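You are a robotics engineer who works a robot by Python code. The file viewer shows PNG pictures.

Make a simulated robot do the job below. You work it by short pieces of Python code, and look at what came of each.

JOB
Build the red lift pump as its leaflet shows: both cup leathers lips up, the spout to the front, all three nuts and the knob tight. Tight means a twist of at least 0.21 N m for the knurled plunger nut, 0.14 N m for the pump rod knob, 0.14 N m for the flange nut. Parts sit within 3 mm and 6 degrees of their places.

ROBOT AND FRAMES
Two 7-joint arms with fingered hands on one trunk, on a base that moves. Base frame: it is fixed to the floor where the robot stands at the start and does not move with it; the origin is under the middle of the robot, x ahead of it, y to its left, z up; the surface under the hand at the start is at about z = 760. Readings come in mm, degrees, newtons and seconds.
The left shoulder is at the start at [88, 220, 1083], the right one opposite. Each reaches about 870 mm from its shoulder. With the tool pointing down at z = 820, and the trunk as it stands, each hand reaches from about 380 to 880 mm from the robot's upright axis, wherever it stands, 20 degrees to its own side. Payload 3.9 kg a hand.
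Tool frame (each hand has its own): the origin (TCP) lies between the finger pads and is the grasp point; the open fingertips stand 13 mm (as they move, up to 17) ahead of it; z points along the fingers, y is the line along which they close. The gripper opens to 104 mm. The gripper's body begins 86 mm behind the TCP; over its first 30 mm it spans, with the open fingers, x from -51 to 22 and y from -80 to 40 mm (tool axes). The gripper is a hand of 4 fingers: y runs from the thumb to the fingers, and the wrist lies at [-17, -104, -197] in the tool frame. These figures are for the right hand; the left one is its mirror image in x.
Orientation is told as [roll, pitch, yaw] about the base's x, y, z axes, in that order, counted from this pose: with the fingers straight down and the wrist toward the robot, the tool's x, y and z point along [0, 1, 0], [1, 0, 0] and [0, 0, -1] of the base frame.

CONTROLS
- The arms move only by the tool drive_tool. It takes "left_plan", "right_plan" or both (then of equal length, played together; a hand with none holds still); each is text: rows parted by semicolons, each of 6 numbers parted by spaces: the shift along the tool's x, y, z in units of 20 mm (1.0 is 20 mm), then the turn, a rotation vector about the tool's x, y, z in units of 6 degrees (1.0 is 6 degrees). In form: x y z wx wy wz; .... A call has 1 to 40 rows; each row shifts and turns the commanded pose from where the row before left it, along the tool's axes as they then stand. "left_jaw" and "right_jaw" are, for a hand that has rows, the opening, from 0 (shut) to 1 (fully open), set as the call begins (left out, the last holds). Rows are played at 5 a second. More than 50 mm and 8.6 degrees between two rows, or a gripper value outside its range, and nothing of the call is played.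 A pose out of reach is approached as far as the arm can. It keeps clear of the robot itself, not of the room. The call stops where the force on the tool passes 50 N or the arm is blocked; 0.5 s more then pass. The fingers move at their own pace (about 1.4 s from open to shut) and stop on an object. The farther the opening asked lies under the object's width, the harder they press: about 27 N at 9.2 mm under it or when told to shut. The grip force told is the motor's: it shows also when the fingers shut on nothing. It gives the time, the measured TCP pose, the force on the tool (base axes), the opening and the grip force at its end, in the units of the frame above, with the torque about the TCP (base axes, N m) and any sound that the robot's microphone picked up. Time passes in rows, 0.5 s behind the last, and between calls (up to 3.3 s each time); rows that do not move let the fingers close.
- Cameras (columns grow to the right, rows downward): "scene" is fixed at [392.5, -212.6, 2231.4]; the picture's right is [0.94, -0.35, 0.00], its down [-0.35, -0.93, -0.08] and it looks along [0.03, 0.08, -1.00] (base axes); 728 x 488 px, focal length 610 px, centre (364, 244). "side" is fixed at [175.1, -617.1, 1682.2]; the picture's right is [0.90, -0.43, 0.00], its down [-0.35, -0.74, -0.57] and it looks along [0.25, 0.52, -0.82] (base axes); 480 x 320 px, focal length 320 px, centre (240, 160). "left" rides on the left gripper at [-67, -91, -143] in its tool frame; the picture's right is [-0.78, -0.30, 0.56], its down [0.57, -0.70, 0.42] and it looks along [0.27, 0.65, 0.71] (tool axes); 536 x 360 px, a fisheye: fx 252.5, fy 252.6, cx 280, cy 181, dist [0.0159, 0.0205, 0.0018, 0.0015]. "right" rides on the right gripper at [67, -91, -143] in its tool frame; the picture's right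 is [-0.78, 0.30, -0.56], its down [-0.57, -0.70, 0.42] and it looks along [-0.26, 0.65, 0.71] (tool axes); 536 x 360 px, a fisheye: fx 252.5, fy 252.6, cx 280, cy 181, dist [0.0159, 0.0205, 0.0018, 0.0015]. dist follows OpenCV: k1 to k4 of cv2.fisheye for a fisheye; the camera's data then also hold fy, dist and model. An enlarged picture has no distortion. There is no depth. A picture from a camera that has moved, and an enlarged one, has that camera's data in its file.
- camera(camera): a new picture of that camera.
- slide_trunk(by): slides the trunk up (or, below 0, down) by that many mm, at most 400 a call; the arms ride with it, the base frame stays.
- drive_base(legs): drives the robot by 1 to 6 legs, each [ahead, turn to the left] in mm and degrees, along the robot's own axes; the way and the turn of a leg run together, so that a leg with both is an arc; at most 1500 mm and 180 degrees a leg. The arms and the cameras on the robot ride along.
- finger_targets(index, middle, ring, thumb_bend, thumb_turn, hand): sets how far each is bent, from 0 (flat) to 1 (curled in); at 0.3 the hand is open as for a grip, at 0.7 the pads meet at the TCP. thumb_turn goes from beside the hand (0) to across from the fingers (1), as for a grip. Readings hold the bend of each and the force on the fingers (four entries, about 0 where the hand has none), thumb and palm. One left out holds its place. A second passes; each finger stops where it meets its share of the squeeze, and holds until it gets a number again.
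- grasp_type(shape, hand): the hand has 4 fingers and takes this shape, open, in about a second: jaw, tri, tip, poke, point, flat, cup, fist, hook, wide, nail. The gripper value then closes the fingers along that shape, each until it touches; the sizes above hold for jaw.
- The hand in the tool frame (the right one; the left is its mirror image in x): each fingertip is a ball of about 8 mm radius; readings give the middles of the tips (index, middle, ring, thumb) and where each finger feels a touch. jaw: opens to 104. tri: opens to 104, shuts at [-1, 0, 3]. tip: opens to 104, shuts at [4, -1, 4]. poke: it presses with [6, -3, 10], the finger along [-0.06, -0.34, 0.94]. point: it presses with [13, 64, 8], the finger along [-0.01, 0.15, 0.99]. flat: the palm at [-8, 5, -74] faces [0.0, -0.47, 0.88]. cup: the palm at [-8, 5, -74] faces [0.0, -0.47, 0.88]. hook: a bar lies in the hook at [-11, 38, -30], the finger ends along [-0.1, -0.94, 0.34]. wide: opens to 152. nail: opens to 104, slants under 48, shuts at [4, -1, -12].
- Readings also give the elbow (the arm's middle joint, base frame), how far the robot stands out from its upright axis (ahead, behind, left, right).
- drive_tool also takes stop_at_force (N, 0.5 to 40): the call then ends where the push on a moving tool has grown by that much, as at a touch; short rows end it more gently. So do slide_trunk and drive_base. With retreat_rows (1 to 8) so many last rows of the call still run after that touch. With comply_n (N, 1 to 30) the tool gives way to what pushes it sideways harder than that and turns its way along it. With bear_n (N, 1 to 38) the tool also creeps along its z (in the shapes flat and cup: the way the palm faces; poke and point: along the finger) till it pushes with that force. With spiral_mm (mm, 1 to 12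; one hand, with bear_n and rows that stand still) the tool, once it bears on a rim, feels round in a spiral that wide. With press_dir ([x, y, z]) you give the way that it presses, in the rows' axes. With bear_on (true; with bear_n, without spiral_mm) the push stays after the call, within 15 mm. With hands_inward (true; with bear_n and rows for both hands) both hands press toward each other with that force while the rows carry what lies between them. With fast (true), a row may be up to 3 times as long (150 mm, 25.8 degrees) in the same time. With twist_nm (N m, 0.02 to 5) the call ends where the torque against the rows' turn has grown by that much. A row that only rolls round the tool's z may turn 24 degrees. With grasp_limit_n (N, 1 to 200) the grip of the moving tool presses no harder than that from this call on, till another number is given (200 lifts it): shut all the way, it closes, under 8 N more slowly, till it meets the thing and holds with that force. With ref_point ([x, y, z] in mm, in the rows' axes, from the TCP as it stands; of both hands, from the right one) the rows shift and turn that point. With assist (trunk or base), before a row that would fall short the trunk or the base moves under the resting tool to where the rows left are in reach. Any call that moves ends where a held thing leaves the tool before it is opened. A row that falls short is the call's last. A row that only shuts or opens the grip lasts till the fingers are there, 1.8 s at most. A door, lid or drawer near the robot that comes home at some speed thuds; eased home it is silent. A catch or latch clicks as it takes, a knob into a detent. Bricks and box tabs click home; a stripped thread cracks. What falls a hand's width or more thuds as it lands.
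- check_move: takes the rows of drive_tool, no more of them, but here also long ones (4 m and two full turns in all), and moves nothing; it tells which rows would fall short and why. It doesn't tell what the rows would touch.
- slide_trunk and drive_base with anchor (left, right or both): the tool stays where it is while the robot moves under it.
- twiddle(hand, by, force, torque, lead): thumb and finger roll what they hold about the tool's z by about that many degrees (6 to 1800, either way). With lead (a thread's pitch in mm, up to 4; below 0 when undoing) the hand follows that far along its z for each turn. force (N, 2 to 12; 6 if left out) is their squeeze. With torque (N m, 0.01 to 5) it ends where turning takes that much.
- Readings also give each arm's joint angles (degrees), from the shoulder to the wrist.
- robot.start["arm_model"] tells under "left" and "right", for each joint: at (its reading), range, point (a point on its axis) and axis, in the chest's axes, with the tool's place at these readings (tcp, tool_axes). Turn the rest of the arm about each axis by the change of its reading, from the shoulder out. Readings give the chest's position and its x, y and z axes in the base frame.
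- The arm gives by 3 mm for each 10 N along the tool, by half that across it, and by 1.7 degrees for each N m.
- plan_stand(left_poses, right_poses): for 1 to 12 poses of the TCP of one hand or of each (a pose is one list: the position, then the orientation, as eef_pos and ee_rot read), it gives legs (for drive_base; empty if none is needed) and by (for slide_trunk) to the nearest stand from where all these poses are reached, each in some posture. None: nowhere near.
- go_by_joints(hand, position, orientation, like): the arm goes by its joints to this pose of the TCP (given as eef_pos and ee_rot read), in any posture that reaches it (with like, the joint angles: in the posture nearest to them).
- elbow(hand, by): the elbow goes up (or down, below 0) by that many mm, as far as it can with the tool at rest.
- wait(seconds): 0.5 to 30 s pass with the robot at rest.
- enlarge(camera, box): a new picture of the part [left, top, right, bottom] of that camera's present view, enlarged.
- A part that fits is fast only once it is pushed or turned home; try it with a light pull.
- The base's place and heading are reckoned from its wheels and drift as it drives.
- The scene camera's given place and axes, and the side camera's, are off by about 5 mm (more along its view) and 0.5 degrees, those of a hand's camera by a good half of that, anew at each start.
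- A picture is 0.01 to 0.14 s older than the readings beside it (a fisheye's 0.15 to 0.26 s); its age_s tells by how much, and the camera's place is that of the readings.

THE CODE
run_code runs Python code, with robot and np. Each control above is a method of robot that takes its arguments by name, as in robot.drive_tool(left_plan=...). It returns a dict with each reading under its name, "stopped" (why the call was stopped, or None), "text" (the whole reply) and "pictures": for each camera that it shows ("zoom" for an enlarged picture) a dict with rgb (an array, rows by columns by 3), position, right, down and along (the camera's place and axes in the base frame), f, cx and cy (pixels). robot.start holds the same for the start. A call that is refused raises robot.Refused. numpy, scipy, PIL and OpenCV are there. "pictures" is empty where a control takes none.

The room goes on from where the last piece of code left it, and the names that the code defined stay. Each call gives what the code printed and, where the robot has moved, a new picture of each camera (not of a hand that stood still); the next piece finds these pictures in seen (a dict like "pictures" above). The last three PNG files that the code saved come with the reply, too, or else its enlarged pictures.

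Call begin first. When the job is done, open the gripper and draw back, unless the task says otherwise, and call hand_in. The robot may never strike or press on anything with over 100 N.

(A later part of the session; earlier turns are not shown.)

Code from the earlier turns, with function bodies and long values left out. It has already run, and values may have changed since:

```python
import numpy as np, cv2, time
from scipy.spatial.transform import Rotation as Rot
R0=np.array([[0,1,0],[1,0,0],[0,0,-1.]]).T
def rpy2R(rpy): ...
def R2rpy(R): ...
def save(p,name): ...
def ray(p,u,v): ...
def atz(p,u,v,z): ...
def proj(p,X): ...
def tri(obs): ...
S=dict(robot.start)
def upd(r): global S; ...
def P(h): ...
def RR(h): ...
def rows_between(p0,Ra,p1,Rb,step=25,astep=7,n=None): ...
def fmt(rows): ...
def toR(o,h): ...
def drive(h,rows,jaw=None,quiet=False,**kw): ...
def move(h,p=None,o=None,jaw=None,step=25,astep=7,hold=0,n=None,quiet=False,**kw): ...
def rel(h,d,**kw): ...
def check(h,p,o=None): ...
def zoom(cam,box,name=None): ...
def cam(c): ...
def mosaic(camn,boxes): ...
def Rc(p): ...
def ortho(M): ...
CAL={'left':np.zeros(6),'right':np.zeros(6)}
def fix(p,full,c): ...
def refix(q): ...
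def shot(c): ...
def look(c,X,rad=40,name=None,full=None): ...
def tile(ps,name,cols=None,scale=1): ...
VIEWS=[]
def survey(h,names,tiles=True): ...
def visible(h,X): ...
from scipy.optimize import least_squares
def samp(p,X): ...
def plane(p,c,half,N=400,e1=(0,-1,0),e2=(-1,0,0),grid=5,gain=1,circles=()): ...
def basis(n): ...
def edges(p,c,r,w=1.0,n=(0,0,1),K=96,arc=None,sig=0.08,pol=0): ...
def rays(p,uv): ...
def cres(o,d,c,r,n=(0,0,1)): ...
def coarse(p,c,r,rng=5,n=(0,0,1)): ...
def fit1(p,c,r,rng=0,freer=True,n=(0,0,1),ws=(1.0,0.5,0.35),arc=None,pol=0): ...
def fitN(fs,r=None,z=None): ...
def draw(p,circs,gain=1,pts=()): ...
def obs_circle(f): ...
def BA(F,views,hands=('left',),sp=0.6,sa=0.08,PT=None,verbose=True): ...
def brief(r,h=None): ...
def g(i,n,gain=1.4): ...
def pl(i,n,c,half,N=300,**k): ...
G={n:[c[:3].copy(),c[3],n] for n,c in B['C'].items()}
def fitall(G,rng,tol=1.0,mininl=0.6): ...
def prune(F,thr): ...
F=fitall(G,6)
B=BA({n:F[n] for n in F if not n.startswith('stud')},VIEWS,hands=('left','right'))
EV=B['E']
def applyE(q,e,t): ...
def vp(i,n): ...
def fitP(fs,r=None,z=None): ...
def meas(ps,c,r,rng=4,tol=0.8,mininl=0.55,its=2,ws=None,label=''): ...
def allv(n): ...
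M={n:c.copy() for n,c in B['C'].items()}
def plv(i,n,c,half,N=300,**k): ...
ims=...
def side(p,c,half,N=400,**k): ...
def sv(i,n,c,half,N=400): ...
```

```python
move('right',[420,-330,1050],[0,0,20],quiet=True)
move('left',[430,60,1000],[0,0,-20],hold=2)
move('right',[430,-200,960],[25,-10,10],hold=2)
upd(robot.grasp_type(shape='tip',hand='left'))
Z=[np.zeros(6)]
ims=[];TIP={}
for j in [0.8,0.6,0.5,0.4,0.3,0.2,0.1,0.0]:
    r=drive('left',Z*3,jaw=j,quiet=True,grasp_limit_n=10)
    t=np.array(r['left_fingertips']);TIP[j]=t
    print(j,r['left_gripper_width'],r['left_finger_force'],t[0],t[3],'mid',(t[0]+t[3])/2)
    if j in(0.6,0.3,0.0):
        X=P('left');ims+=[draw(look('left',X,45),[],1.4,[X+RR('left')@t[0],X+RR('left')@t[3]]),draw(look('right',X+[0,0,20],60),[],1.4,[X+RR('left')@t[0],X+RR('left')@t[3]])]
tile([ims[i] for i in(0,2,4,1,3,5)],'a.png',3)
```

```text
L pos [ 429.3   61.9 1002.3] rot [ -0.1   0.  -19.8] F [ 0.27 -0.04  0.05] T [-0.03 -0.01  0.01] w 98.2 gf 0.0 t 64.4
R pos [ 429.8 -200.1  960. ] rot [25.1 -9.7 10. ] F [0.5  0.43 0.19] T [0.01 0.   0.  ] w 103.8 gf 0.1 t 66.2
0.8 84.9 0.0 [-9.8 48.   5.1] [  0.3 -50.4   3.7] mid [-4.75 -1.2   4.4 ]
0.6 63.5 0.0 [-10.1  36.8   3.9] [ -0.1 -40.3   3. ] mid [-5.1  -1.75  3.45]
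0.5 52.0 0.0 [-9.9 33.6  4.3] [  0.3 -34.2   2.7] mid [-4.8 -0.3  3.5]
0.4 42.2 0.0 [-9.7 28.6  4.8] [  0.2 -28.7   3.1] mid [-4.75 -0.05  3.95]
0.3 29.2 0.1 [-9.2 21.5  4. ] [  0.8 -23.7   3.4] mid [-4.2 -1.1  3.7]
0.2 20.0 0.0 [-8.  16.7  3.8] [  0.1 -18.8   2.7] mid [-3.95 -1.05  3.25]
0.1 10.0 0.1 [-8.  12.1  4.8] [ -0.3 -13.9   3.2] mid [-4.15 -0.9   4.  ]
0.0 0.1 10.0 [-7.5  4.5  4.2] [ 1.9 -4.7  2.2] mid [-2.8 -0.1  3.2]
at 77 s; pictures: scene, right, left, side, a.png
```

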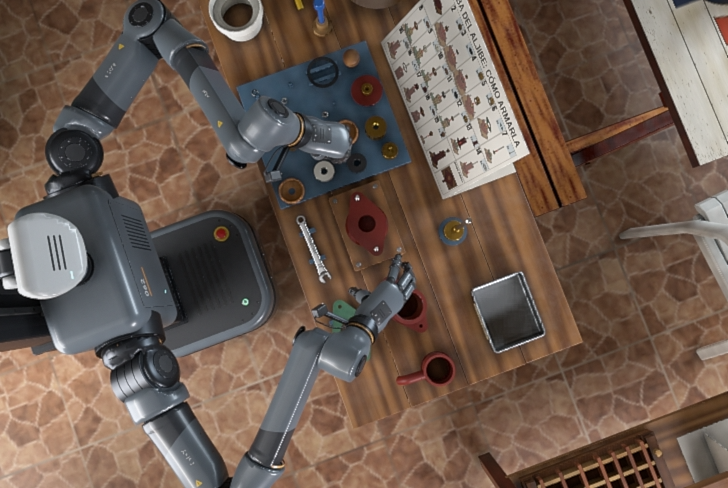

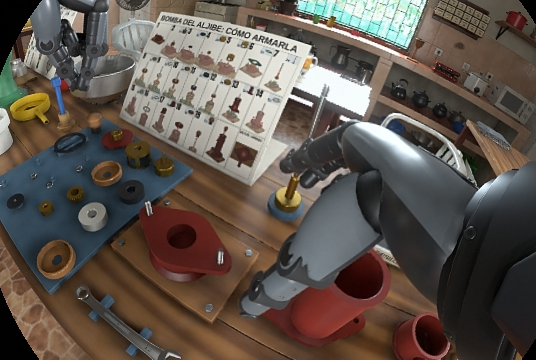

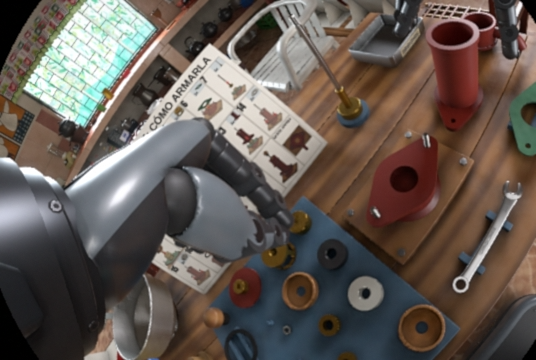

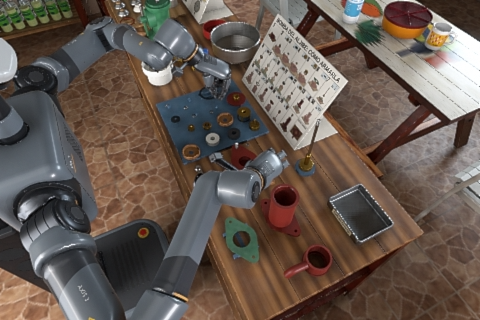

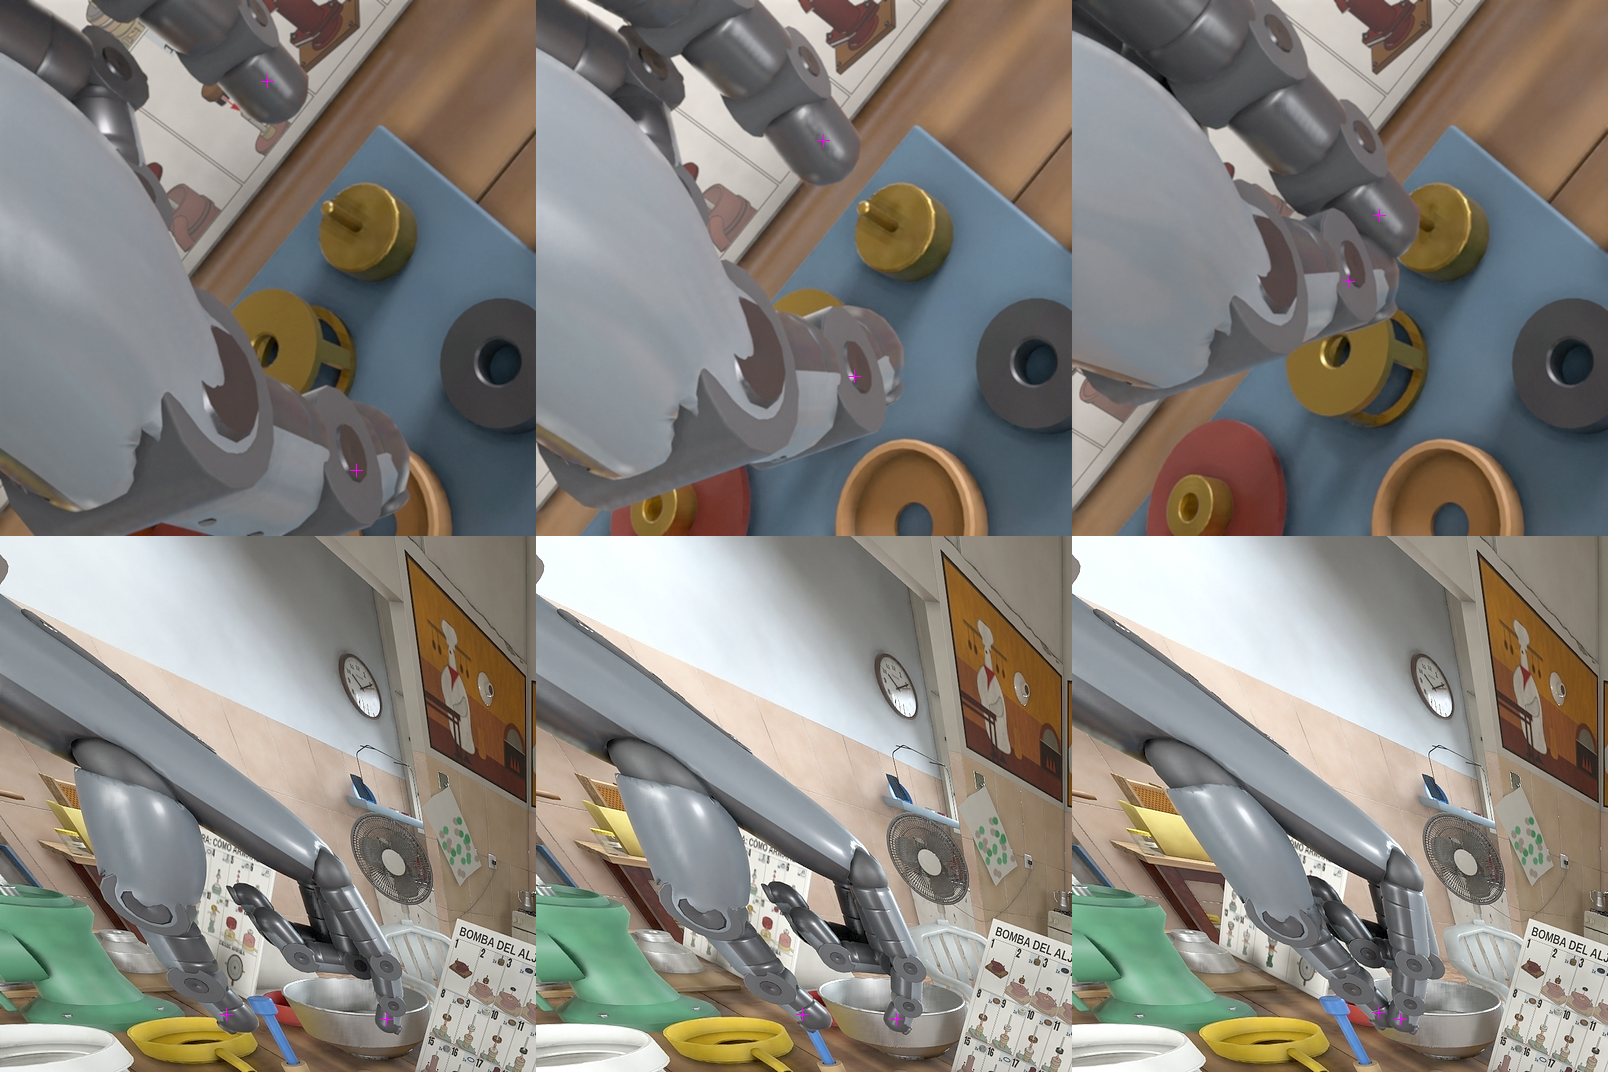

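```python
TC={}
for h in('left','right'):
    Vs=[V for V in VIEWS if V['hand']==h]
    ts=np.array([V['R'].T@(V['full']['raw']['position']-V['pos']) for V in Vs]);Rs=[V['R'].T@ortho(Rc(V['full']['raw'])) for V in Vs]
    TC[h]=(np.median(ts,0),ortho(np.mean(Rs,0)));print(h,TC[h][0],ts.std(0))
lib6=r'''
def toolpose(full):
    h=full['cam'];R=ortho(Rc(full['raw']))@TC[h][1].T;return full['raw']['position']-R@TC[h][0],R
class Loc: pass
def localize(h,names,verbose=True,show=None,rng=2.5):
    full=shot(h);t,R=toolpose(full);fs=[];pics={}
    for n in names:
        c=LM[n];z=look(h,c[:3],max(c[3]*1.25+5,16),full=full)
        if z is None: continue
        pics[n]=z
        f=fit1(z,c[:3],c[3],rng=rng,freer=False,ws=(0.6,0.4,0.3))
        if f and f['inl']>0.45: f['n']=n;fs.append(f)
    def solve(fs):
        O=[(rays(f['p'],f['uv'][::2]),LM[f['n']]) for f in fs]
        def parts(e):
            E=Rot.from_rotvec(np.radians(e[3:])).as_matrix()
            return [cres(t+e[:3]+E@(o-t),d@E.T,c[:3],c[3]) for (o,d),c in O]
        s=least_squares(lambda e:np.concatenate([x/0.35 for x in parts(e)]+[e[:3]/0.9,e[3:]/0.09]),np.zeros(6))
        return s.x,[float(np.sqrt(np.mean(x**2))) for x in parts(s.x)]
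    e=np.zeros(6);es=[]
    while fs:
        e,es=solve(fs)
        if max(es)<0.25 or len(fs)<=1: break
        fs.pop(int(np.argmax(es)))
    L=Loc();L.e=e;L.t0=t;L.full=full;L.h=h;L.p=t+e[:3];L.R=Rot.from_rotvec(np.radians(e[3:])).as_matrix()@R;L.n=[f['n'] for f in fs]
    L.pics={n:applyE(z,e,t) for n,z in pics.items()}
    def lk(X,rad):
        z=look(h,X,rad,full=full);return None if z is None else applyE(z,e,t)
    L.look=lk
    if verbose: print('loc',h,L.p,R2rpy(L.R),'corr',e,{f['n']:round(x,2) for f,x in zip(fs,es)})
    return L
'''
open('/workdir/lib6.py','w').write(lib6); exec(lib6)
LM={n:M[n].copy() for n in ['white','black','weight','cage','disc','bore','stud1','stud2','cyl','gasket','head','w2']}
LM['cup1']=np.r_[M['cup1'][:2],772.0,8.49];LM['cup2']=np.r_[M['cup2'][:2],772.0,8.49]
move('right',[420,-400,1050],[0,0,10],quiet=True)
move('left',[440,130,920],[0,0,-20],jaw=0.3,hold=2)
L=localize('left',['white','black','bore','cup1'])
for d in [(0,0,0),(10,0,0),(0,10,0),(-10,-10,0),(0,0,10),(0,0,-10)]:
    r=drive('left',[np.r_[RR('left').T@np.array(d)/20,0,0,0]]+Z*2,quiet=True);print(d,P('left'));L=localize('left',['white','black','bore','cup1'])
```

```text
left [ -67.94  -90.58 -142.54] [0.82 0.64 0.9 ]
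right [  66.72  -90.91 -142.47] [0.85 1.01 0.78]
L pos [443.6 129.7 919.4] rot [ -0.1   0.  -19.8] F [ 0.15  0.46 -0.03] T [-0.01  0.    0.  ] w 30.1 gf 0.0 t 81.1
loc left [443.   131.1  920.05] [ -0.    -0.1  -19.97] corr [-1.28  1.   -0.34 -0.03 -0.02 -0.06] {'white': 0.04, 'black': 0.05, 'bore': 0.06, 'cup1': 0.04}
(0, 0, 0) [443.5 129.7 919.5]
loc left [443.35 130.89 919.55] [  0.05  -0.07 -19.91] corr [-0.8   0.74 -1.02  0.04 -0.02 -0.02] {'white': 0.04, 'black': 0.05, 'bore': 0.06, 'cup1': 0.08}
(10, 0, 0) [451.6 131.4 920.5]
loc left [452.53 130.8  919.95] [  0.09  -0.08 -19.89] corr [ 0.17  0.19 -2.5   0.    0.03  0.05] {'white': 0.07, 'black': 0.07, 'bore': 0.07, 'cup1': 0.1}
(0, 10, 0) [452.1 138.9 919.9]
loc left [451.82 141.01 920.97] [  0.07  -0.09 -19.96] corr [-0.56  0.31 -0.76 -0.05 -0.04 -0.02] {'white': 0.05, 'black': 0.06, 'bore': 0.08, 'cup1': 0.05}
(-10, -10, 0) [441.2 132.  920.8]
loc left [441.31 131.25 920.68] [  0.04  -0.17 -19.89] corr [-0.42 -0.91 -0.21 -0.05 -0.01  0.05] {'white': 0.04, 'black': 0.06, 'bore': 0.05, 'cup1': 0.05}
(0, 0, 10) [441.1 130.9 930.2]
loc left [441.12 130.98 929.86] [  0.08  -0.14 -19.91] corr [ 0.1  -0.57 -0.76  0.01 -0.02 -0.05] {'white': 0.04, 'black': 0.05, 'bore': 0.07, 'cup1': 0.04}
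(0, 0, -10) [440.8 130.6 921.3]
loc left [441.72 130.75 920.08] [  0.06  -0.13 -19.92] corr [ 0.33 -0.49 -0.76 -0.02 -0.05 -0.08] {'white': 0.03, 'black': 0.06, 'bore': 0.07, 'cup1': 0.06}
at 85 s; pictures: scene, right, left, side, 421_zoom.png, 422_zoom.png, 423_zoom.png
```

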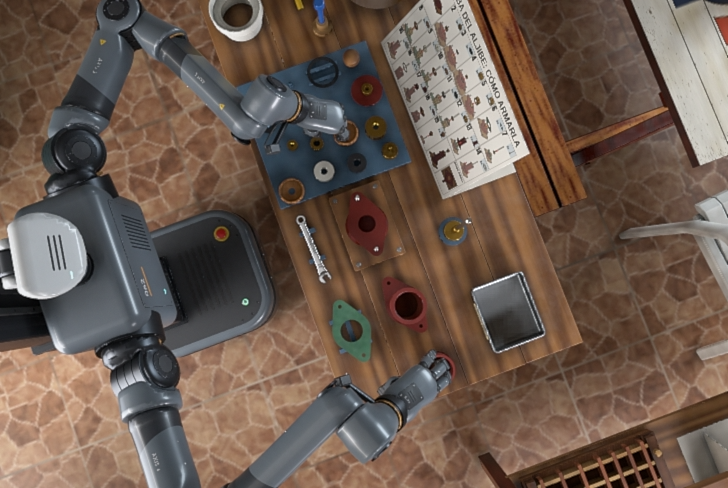

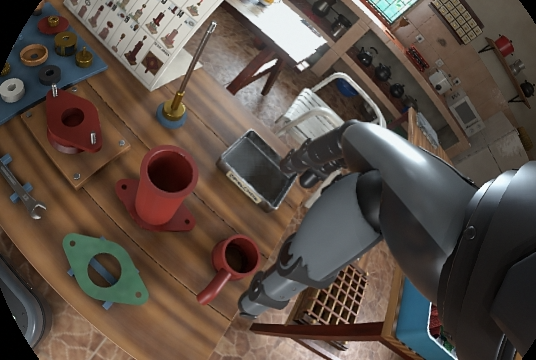

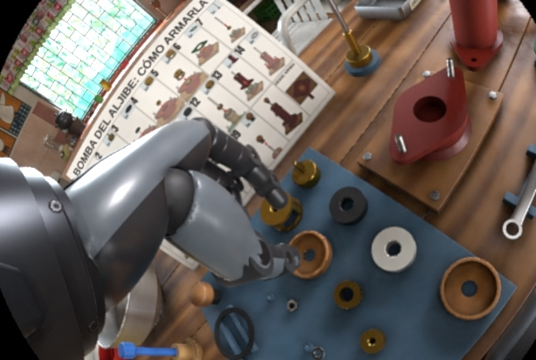

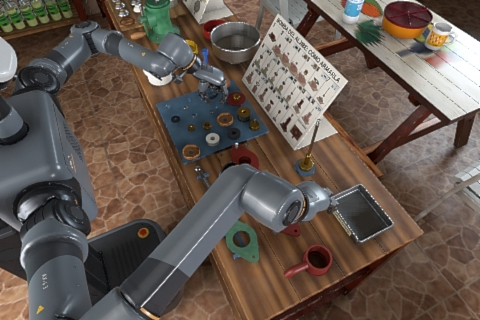

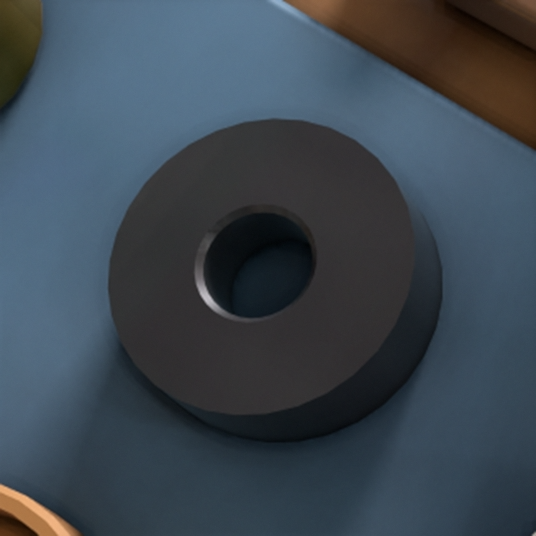

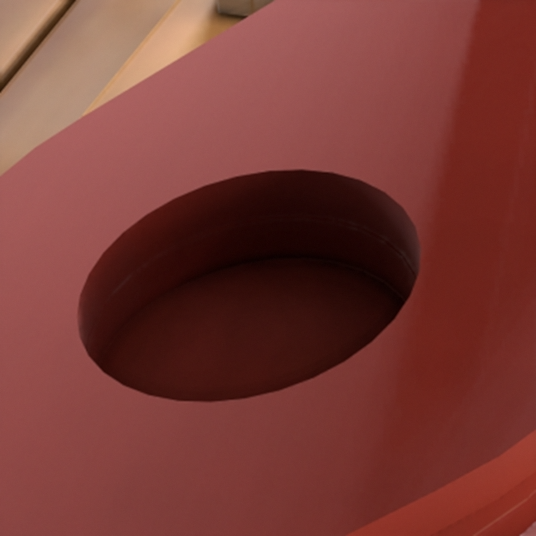

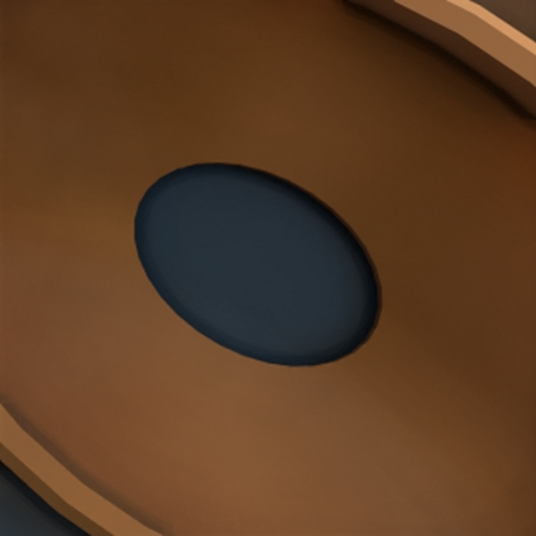

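```python
TC['left']=(np.array([-67.4,-90.8,-142.8]),TC['left'][1]);TC['right']=(np.array([67.,-90.9,-142.7]),TC['right'][1])
lib7=r'''
Z=[np.zeros(6)]
EST={h:[np.array(S[h+'_eef_pos'],float),rpy2R(S[h+'_ee_rot'])] for h in('left','right')}
def P(h): return EST[h][0].copy()
def RR(h): return EST[h][1].copy()
def PM(h): return np.array(S[h+'_eef_pos'],float)
def sync(h): EST[h]=[PM(h),rpy2R(S[h+'_ee_rot'])]
def blend(h,p,R,stopped=False):
    pm=PM(h);Rm=rpy2R(S[h+'_ee_rot']);da=np.degrees(Rot.from_matrix(R.T@Rm).magnitude())
    if stopped or np.linalg.norm(pm-p)>3.2 or da>1.0: EST[h]=[pm,Rm]
    else: EST[h]=[0.7*p+0.3*pm,ortho(0.5*R+0.5*Rm)]
def fwd(p,R,rows):
    for w in rows: p=p+R@np.array(w[:3])*20;R=R@Rot.from_rotvec(np.radians(np.array(w[3:])*6)).as_matrix()
    return p,R
def drive(h,rows,jaw=None,quiet=False,**kw):
    a={h+'_plan':fmt(rows)}
    if jaw is not None: a[h+'_jaw']=float(jaw)
    r=upd(robot.drive_tool(**a,**kw))
    p,R=fwd(P(h),RR(h),rows);blend(h,p,R,bool(r.get('stopped')) or 'bear_n' in kw or 'ref_point' in kw or 'comply_n' in kw)
    if not quiet or r.get('stopped'): brief(r,h)
    return r
def setloc(L): EST[L.h]=[L.p.copy(),L.R.copy()];return L
def loc(h,names,**k): return setloc(localize(h,names,**k))
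def Rz(a): return Rot.from_euler('z',a,degrees=True).as_matrix()
def tips(h): return np.array(S[h+'_fingertips'],float)
def tipsW(h): return P(h)+tips(h)@RR(h).T
def pinch(h,w):
    """middle and frame of the thumb-index pinch in the tool frame, for a thing w wide"""
    s=-1 if h=='left' else 1;xi=np.interp(w,[0,10,20,30,45,65],[7.5,8,8.4,9.2,9.7,10.1]);d=w+14
    dy=np.sqrt(d*d-xi*xi);u=np.array([s*xi,dy,1.3]);u/=np.linalg.norm(u)
    z=np.array([0,0,1.]);z-=u*(u@z);z/=np.linalg.norm(z)
    return np.array([s*xi/2,-0.8,3.7]),np.array([np.cross(u,z),u,z]).T
def gpose(h,c,w,yaw,tilt=0,skew=True):
    """TCP pose that puts the pinch middle at c; yaw = heading of thumb->index; tilt about the pinch line (hand leans to its little-finger side)"""
    m,Fp=pinch(h,w)
    if not skew: Fp=np.eye(3)
    W=Rz(yaw)@Rot.from_euler('x',-tilt if h=='left' else tilt,degrees=True).as_matrix()@R0
    R=W@Fp.T;return np.array(c,float)-R@m,R
def jaw_for(w): return float(np.clip(w/104.,0,1))
def fing(h): print('  tips',tips(h)[[0,1,3]].tolist(),'ff',S[h+'_finger forces'],{k:v for k,v in S.items() if k.startswith(h) and 'touch' in k})
'''
open('/workdir/lib7.py','w').write(lib7); exec(lib7)
seat=M['seat'][:3]
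p,R=gpose('left',[seat[0],seat[1],799.5],6,-20,skew=False);print(p,R2rpy(R))
move('left',p+[0,0,90],R,jaw=0.22)
move('left',p+[0,0,30],R,hold=2)
L=loc('left',['white','black','bore','stud1'])
move('left',p+[0,0,30],R,hold=2)
L=loc('left',['white','black','bore','stud1'])
print(tipsW('left'))
tile([draw(L.look(seat+[0,0,20],40),[(seat,20)],1.3,tipsW('left')[[0,3]])],'a.png')
```

```text
[572.24  79.01 803.2 ] [  0.   0. -20.]
L pos [571.1  78.5 892.4] rot [ -0.2  -0.2 -20.4] F [-0.9 -0.4  0.6] T [-0.02 -0.04 -0.02] w 22.8 gf 0.1 t 87.2
L pos [572.6  79.7 833.4] rot [ -0.1   0.  -19.9] F [ 0.29 -0.38 -0.04] T [ 0.02  0.   -0.02] w 22.8 gf 0.0 t 88.5
loc left [572.94  79.76 832.95] [  0.08  -0.06 -19.95] corr [-1.84  1.51  0.38  0.02  0.05  0.01] {'black': 0.06, 'stud1': 0.04}
L pos [573.6  78.6 833.7] rot [ -0.1   0.1 -19.9] F [ 0.31 -0.29  0.29] T [0.   0.02 0.01] w 22.8 gf 0.1 t 89.2
loc left [572.84  78.71 832.65] [  0.05  -0.12 -19.9 ] corr [-0.83  0.55 -0.31  0.    0.01  0.01] {'black': 0.05, 'stud1': 0.03}
[[587.91  65.08 828.88]
 [573.79  90.13 878.56]
 [576.44 108.95 886.86]
 [554.08  85.93 829.91]]
at 89 s; pictures: scene, left, side, a.png
```

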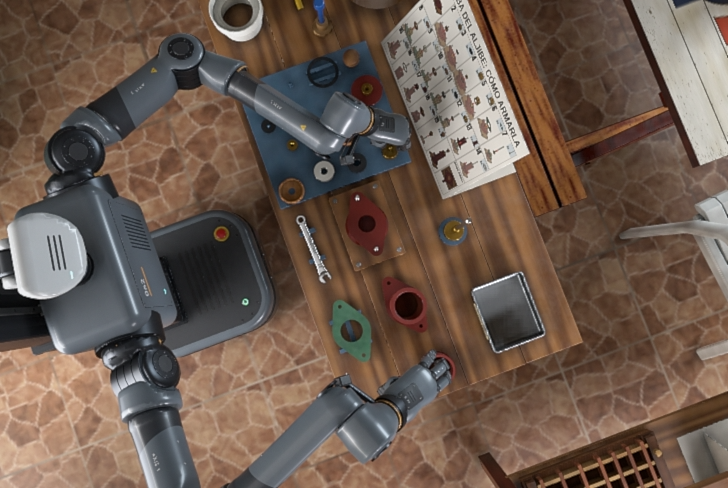

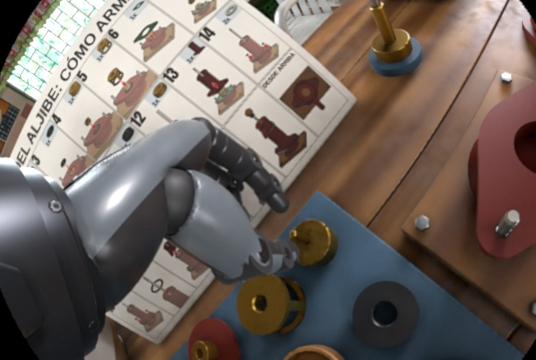

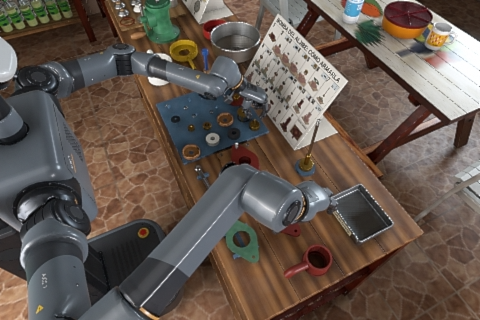

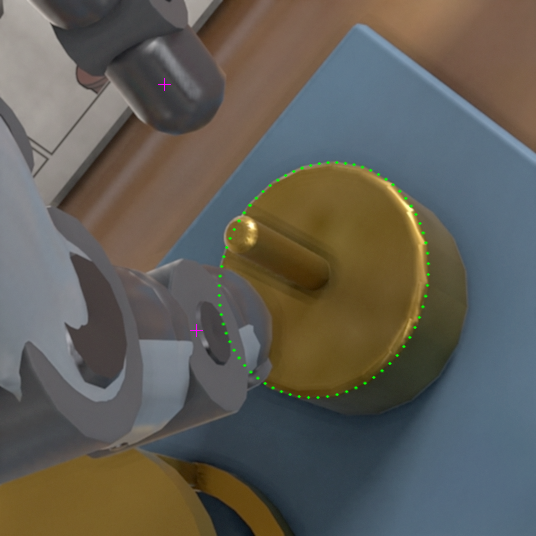

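```python
move('right',[400,-310,1000],[10,0,10],quiet=True)
r=move('left',p,R,step=8,stop_at_force=4,hold=1)
L=loc('left',['black','stud1'])
a=draw(L.look(seat+[0,0,10],35),[(seat,20)],1.3,tipsW('left')[[0,3]])
r=drive('left',Z*3,jaw=0.0,grasp_limit_n=12);fing('left')
L=loc('left',['black','stud1'])
b=draw(L.look(seat+[0,0,10],35),[(seat,20)],1.3,tipsW('left')[[0,3]])
c=draw(look('right',seat+[0,0,15],35),[],1.3)
tile([a,b,c],'a.png');print(r['text'])
```

```text
L pos [572.2  76.4 804.4] rot [  0.1   0.  -20. ] F [0.2 0.5 0. ] T [-0.01 -0.02  0.01] w 22.8 gf 0.1 t 92.2
loc left [571.85  76.43 805.47] [  0.05  -0.08 -19.97] corr [-0.38 -0.75  0.76 -0.01  0.01  0.01] {'stud1': 0.05}
L pos [572.1  76.6 804.6] rot [  0.   -0.1 -19.9] F [-0.13  0.11  0.13] T [-0.01  0.01  0.  ] w 0.1 gf 12.2 t 94.3
  tips [[-6.7, 0.7, 3.2], [11.4, -2.2, -54.4], [1.7, -7.5, 1.6]] ff [0.1, 0.1, 0.1, 0.0, 0.0, 0.0] {}
loc left [571.89  77.24 804.01] [  0.06  -0.1  -19.93] corr [-0.24 -0.08 -1.02  0.   -0.    0.02] {'black': 0.05, 'stud1': 0.03}
clock: 94.3
left_eef_pos: [572.1, 76.6, 804.6]
left_ee_rot: [0.0, -0.1, -19.9]
left_contact_force: [-0.9, 0.6, -0.7]
left_mean force: [-0.13, 0.11, 0.13]
left_torque: [-0.01, 0.01, 0.0]
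left_gripper_width: 0.1
left_finger_force: 12.2
left_shape: tip
left_bend: [0.71, 0.99, 1.0, 0.69, 1.0]
left_finger forces: [0.1, 0.1, 0.1, 0.0, 0.0, 0.0]
left_fingertips: [[-6.7, 0.7, 3.2], [11.4, -2.2, -54.4], [30.6, -6.8, -62.1], [1.7, -7.5, 1.6]]
left_joint angles: [59.7, 42.2, -60.5, 87.7, 49.1, -58.9, 39.9]
left_elbow: [207.4, 351.8, 990.1]
right_eef_pos: [398.2, -309.2, 998.5]
right_ee_rot: [9.9, 0.1, 9.8]
right_contact_force: [-0.5, 1.0, 0.3]
right_mean force: [-0.03, 0.03, 0.07]
right_torque: [-0.06, -0.03, -0.01]
right_gripper_width: 103.8
right_finger_force: 0.1
right_shape: jaw
right_bend: [0.3, 0.3, 0.3, 0.3, 0.98]
right_finger forces: [0.0, 0.0, 0.0, 0.0, 0.1, 0.1]
right_fingertips: [[12.7, 58.5, 2.7], [-10.8, 60.1, 3.5], [-34.4, 59.6, 0.2], [0.3, -60.7, 1.7]]
right_joint angles: [21.3, 114.6, -11.4, 124.1, 107.9, -47.8, 29.2]
right_elbow: [-30.0, -485.9, 1196.4]
left joints allow a turn about the tool's z of: [70.0, -100.0]
trunk travel left (down, up): [-525.0, 415.0]
robot x, y, heading: [-120.4, -3.0, 0.2]
stands out: [746.0, 235.0, 425.0, 565.0]
chest position: [-123.3, -1.5, 1071.8]
chest axes: [[1.0, 0.0009, -0.0001], [-0.0009, 1.0, 0.0001], [0.0001, -0.0001, 1.0]]
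at 94 s; pictures: scene, right, left, side, a.png
```

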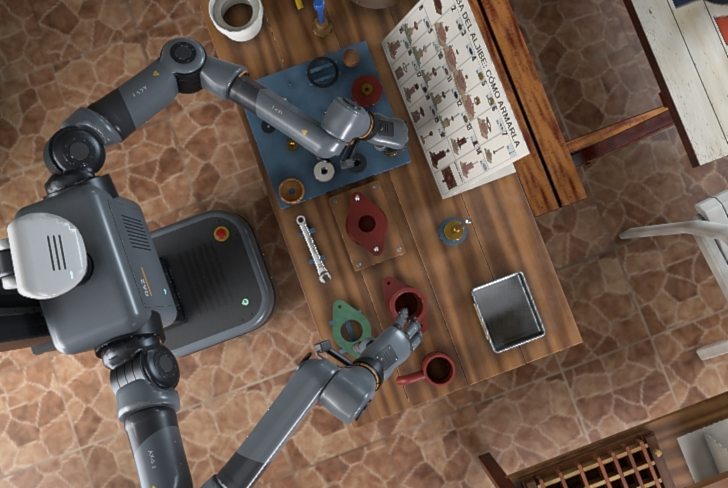

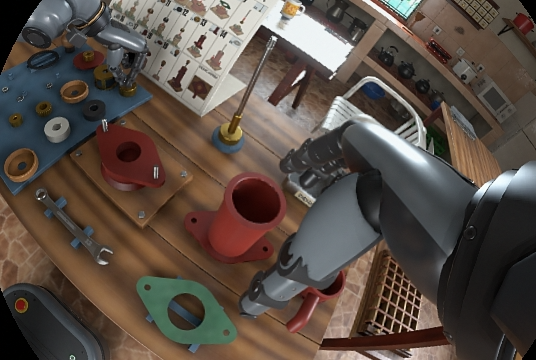

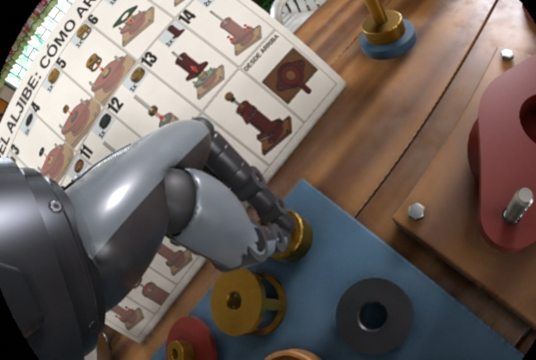

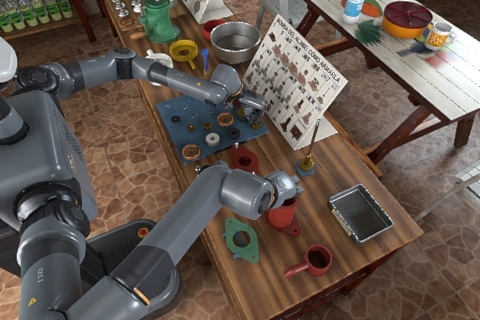

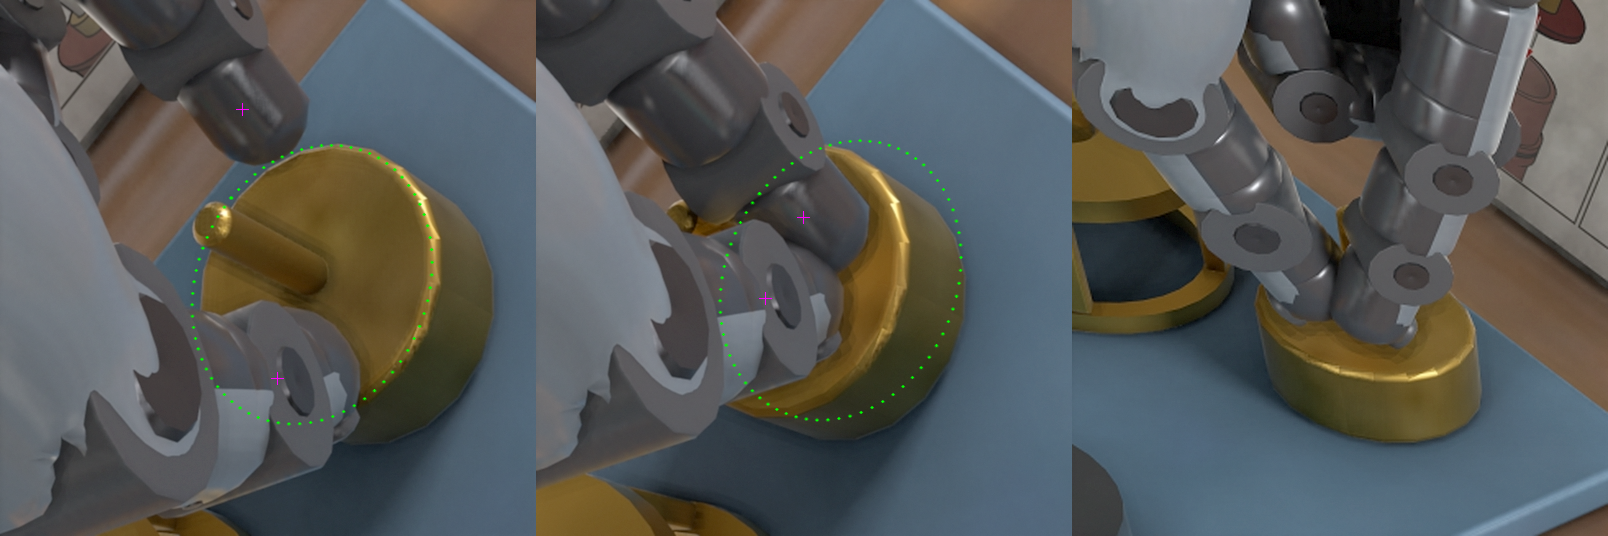

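```python
r=drive('left',Z*2,jaw=0.3)
rel('left',[0,0,70],step=12)
upd(robot.grasp_type(shape='tri',hand='left'))
TRI={}
for j in [0.9,0.7,0.6,0.5,0.4,0.3,0.2,0.1]:
    r=drive('left',Z*2,jaw=j,quiet=True)
    t=tips('left');TRI[r['left_gripper_width']]=t
    print(j,r['left_gripper_width'],t[0],t[1],t[3])
r=drive('left',Z*2,jaw=0.55,quiet=True)
L=loc('left',['black','white','bore','stud1'])
z=L.look(seat+[0,6,0],35);f=fit1(z,seat+[0,6,0],20.02,rng=7,freer=False);print(f['c'],f['inl'])
tile([draw(z,[(f['c'],20.02)],1.3)],'a.png')
```

```text
L pos [572.2  76.5 804.7] rot [  0.   -0.1 -19.9] F [ 0.08 -0.26  0.07] T [0.01 0.   0.  ] w 33.0 gf 0.0 t 95.5
L pos [573.   78.8 873.9] rot [  0.   -0.1 -19.9] F [-0.8 -0.7  0.7] T [ 0.02 -0.03 -0.02] w 33.0 gf 0.1 t 97.2
0.9 92.1 [-12.2  53.5   4.5] [10.5 54.7  3.9] [  0.1 -54.5   2.8]
0.7 73.3 [-11.   44.1   4.7] [11.3 44.   3.5] [ -0.5 -44.9   2.6]
0.6 61.6 [-10.1  37.8   4.4] [11.  39.   4.4] [  0.5 -40.    3.1]
0.5 50.8 [-9.8 34.8  4. ] [10.6 32.8  4. ] [ -0.2 -34.2   3. ]
0.4 41.5 [-8.6 28.5  4.3] [10.4 29.9  3.8] [  0.5 -28.9   3.5]
0.3 32.3 [-9.4 21.8  4.5] [11.2 23.9  4.1] [  0.5 -23.2   1.6]
0.2 18.4 [-7.7 18.4  3.8] [11.1 18.6  3.9] [ -0.5 -18.9   2.9]
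0.1 10.0 [-7.5 13.7  4.1] [12.2 12.6  3.8] [ -0.3 -14.5   3. ]
loc left [572.76  77.39 873.16] [ -0.07  -0.06 -19.97] corr [-0.03 -0.14 -0.62  0.02 -0.01 -0.04] {'black': 0.06, 'bore': 0.05, 'stud1': 0.03}
[576.36  80.7  787.25] 0.78125
at 110 s; pictures: scene, left, side, a.png
```

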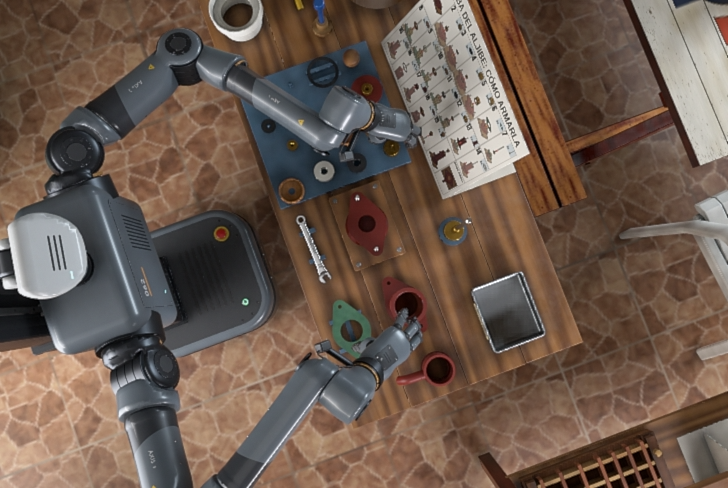

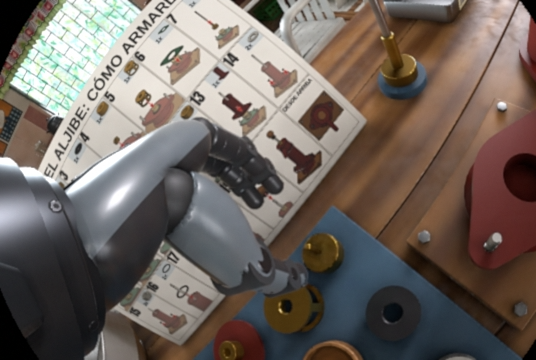

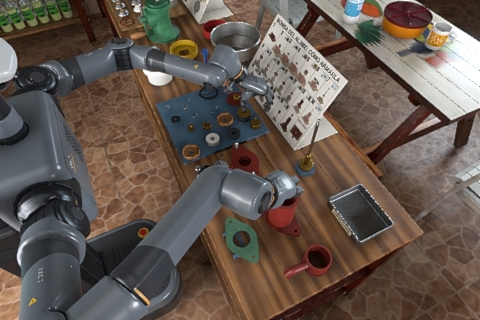

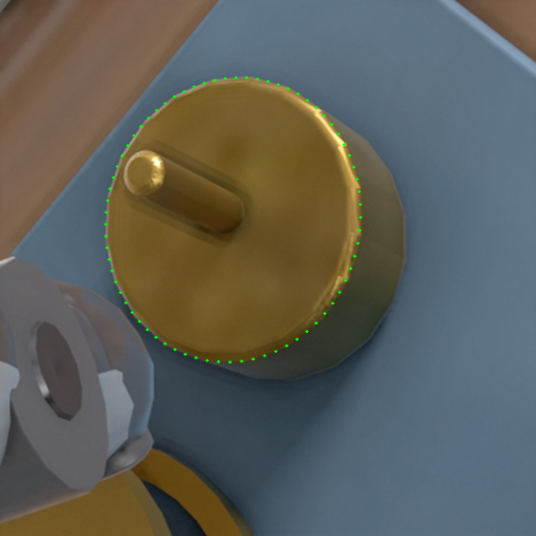

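```python
lib8=r'''
def tripose(h,c,r,yaw):
    Rr=r+7.5;m=np.array([0.4 if h=='left' else -0.4,(Rr-np.sqrt(Rr*Rr-100))/2,3.7]);R=rpy2R([0,0,yaw]);return np.array(c,float)-R@m,R
def servo(h,p,R,names,tol=0.5,its=3,**k):
    for i in range(its+1):
        L=loc(h,names,verbose=False);e=p-L.p
        print('  servo err',e,L.n)
        if (np.linalg.norm(e[:2])<tol and abs(e[2])<2*tol) or i==its: return L
        move(h,p,R,hold=1,quiet=True,**k)
def inhand(L,c): return L.R.T@(np.array(c,float)-L.p)
'''
open('/workdir/lib8.py','w').write(lib8); exec(lib8)
seat=f['c'].copy()
p,R=tripose('left',[seat[0],seat[1],783.5],20.2,-15)
move('left',p+[0,0,35],R,hold=1,jaw=0.55)
L=servo('left',p+[0,0,35],R,['black','stud1','bore'],its=1)
r=move('left',p,R,step=8,stop_at_force=5,hold=1)
L=servo('left',p,R,['black','stud1','bore'])
z=L.look(seat,35);f=fit1(z,seat,20.02,rng=2,freer=False);print(f['c'],f['inl'],inhand(L,f['c']))
a=draw(z,[(seat,20)],1.3,tipsW('left')[[0,1,3]])
c=draw(look('right',seat+[0,0,10],40),[],1.3)
tile([a,c],'a.png')
```

```text
L pos [575.1  81.5 823.1] rot [ -0.1   0.1 -15.2] F [-0.1 -0.8  0.5] T [-0.03  0.02 -0.01] w 55.2 gf 0.1 t 110.9
  servo err [ 0.16 -0.41 -0.19] ['black', 'stud1']
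L pos [575.5  80.6 787.3] rot [ -0.1   0.1 -15.2] F [ 0.   0.2 -0.7] T [ 0.    0.02 -0.01] w 55.2 gf 0.1 t 112.8
  servo err [ 0.11  0.46 -0.48] ['black']
[576.33  81.48 787.25] 0.5625 [1.62 0.68 0.44]
at 113 s; pictures: scene, left, side, a.png
```

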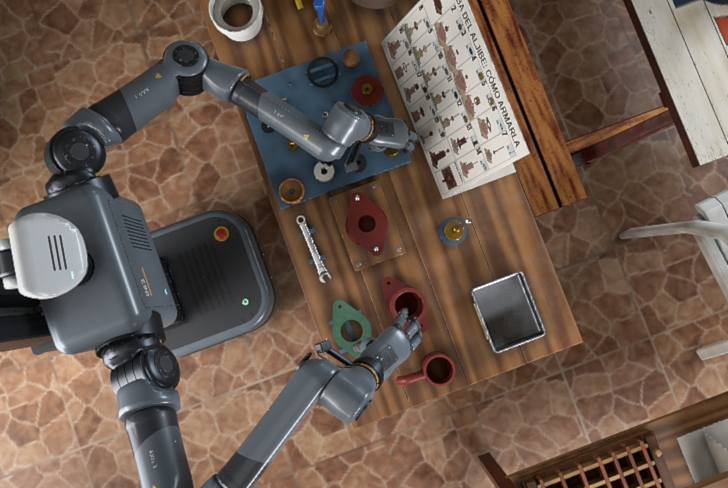

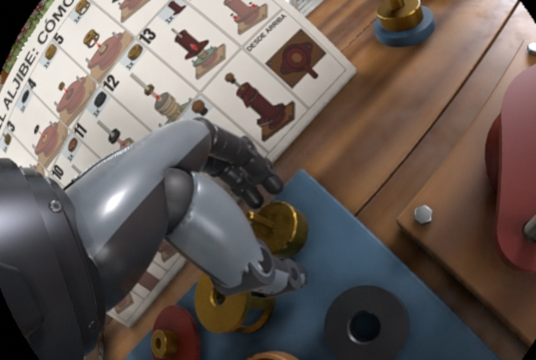

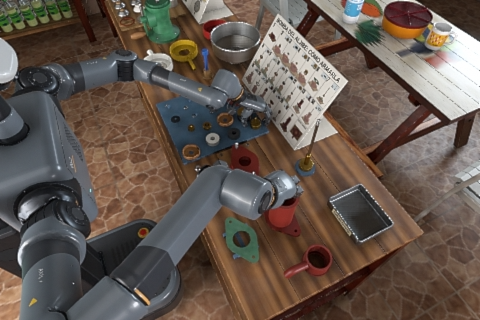

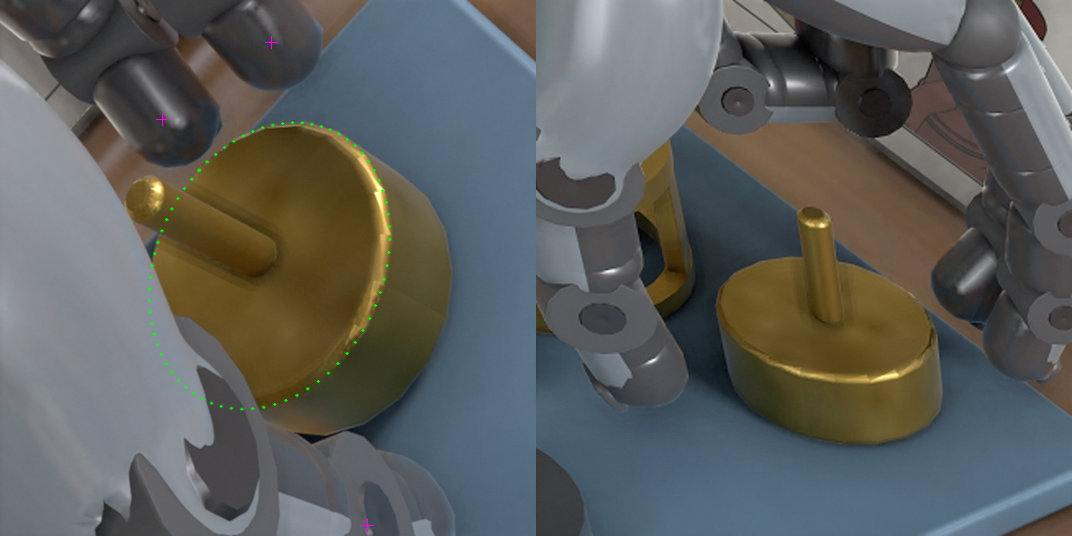

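```python
r=drive('left',Z*2,jaw=0.0,grasp_limit_n=10);fing('left')
r=rel('left',[0,0,12],step=6,hold=3);fing('left')
L=loc('left',['black','stud1'])
z=L.look(seat+[0,0,12],35);f=fit1(z,seat+[0,0,12],20.02,rng=2,freer=False);print(f['c'],f['inl'],inhand(L,f['c']))
a=draw(z,[(f['c'],20)],1.3,tipsW('left')[[0,1,3]])
c=draw(look('right',seat+[0,0,15],40),[],1.3)
tile([a,c],'a.png');print(r['text'][-900:])
```

```text
L pos [575.5  80.6 787. ] rot [ -0.1   0.1 -15.2] F [-0.07  0.01  0.  ] T [ 0.   -0.01  0.02] w 32.9 gf 10.1 t 114.9
  extra {'left_touch': [[-6.6, 19.1, 4.0], [9.4, 19.3, 3.7], None, [0.1, -20.6, 3.2]]}
  tips [[-8.7, 25.1, 3.9], [10.7, 24.6, 3.4], [0.0, -25.7, 3.6]] ff [3.6, 5.3, 0.1, 0.0, 8.9, 0.1] {'left_touch': [[-6.6, 19.1, 4.0], [9.4, 19.3, 3.7], None, [0.1, -20.6, 3.2]]}
L pos [576.3  78.9 799.6] rot [ -0.1   0.1 -15.2] F [-0.11 -0.08 -0.2 ] T [-0.01 -0.01 -0.01] w 32.8 gf 9.8 t 116.2
  extra {'left_touch': [[-5.9, 19.5, 4.1], [9.2, 19.2, 4.1], None, [2.0, -20.6, 2.8]]}
  tips [[-8.7, 25.1, 3.9], [10.7, 24.6, 3.4], [0.0, -25.7, 3.6]] ff [3.6, 6.0, 0.0, 0.0, 9.4, 0.1] {'left_touch': [[-5.9, 19.5, 4.1], [9.2, 19.2, 4.1], None, [2.0, -20.6, 2.8]]}
loc left [575.21  79.32 800.12] [ -0.03   0.07 -15.12] corr [-0.93  0.37 -0.42  0.   -0.   -0.01] {'black': 0.07}
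[576.37  80.47 799.25] 0.625 [1.41 0.81 0.87]
-60.1, 45.8]
left_elbow: [210.3, 346.7, 988.6]
right_eef_pos: [398.3, -309.2, 998.4]
right_ee_rot: [9.9, 0.1, 9.8]
right_contact_force: [0.4, 0.3, 0.2]
right_mean force: [-0.08, 0.04, 0.16]
right_torque: [-0.01, -0.01, 0.01]
right_gripper_width: 103.8
right_finger_force: 0.0
right_shape: jaw
right_bend: [0.3, 0.3, 0.3, 0.3, 0.98]
right_finger forces: [0.1, 0.1, 0.0, 0.0, 0.1, 0.0]
right_fingertips: [[12.7, 58.5, 2.7], [-10.8, 60.1, 3.5], [-34.4, 59.6, 0.2], [0.3, -60.7, 1.7]]
right_joint angles: [21.5, 114.6, -11.2, 123.9, 108.1, -48.1, 29.1]
right_elbow: [-30.2, -486.5, 1195.8]
left joints allow a turn about the tool's z of: [80.0, -100.0]
trunk travel left (down, up): [-525.0, 415.0]
robot x, y, heading: [-120.4, -3.0, 0.2]
stands out: [764.0, 235.0, 421.0, 565.0]
chest position: [-123.6, -0.2, 1070.9]
chest axes: [[1.0, 0.0008, -0.0002], [-0.0008, 1.0, 0.0001], [0.0002, -0.0001, 1.0]]
at 116 s; pictures: scene, left, side, a.png
```

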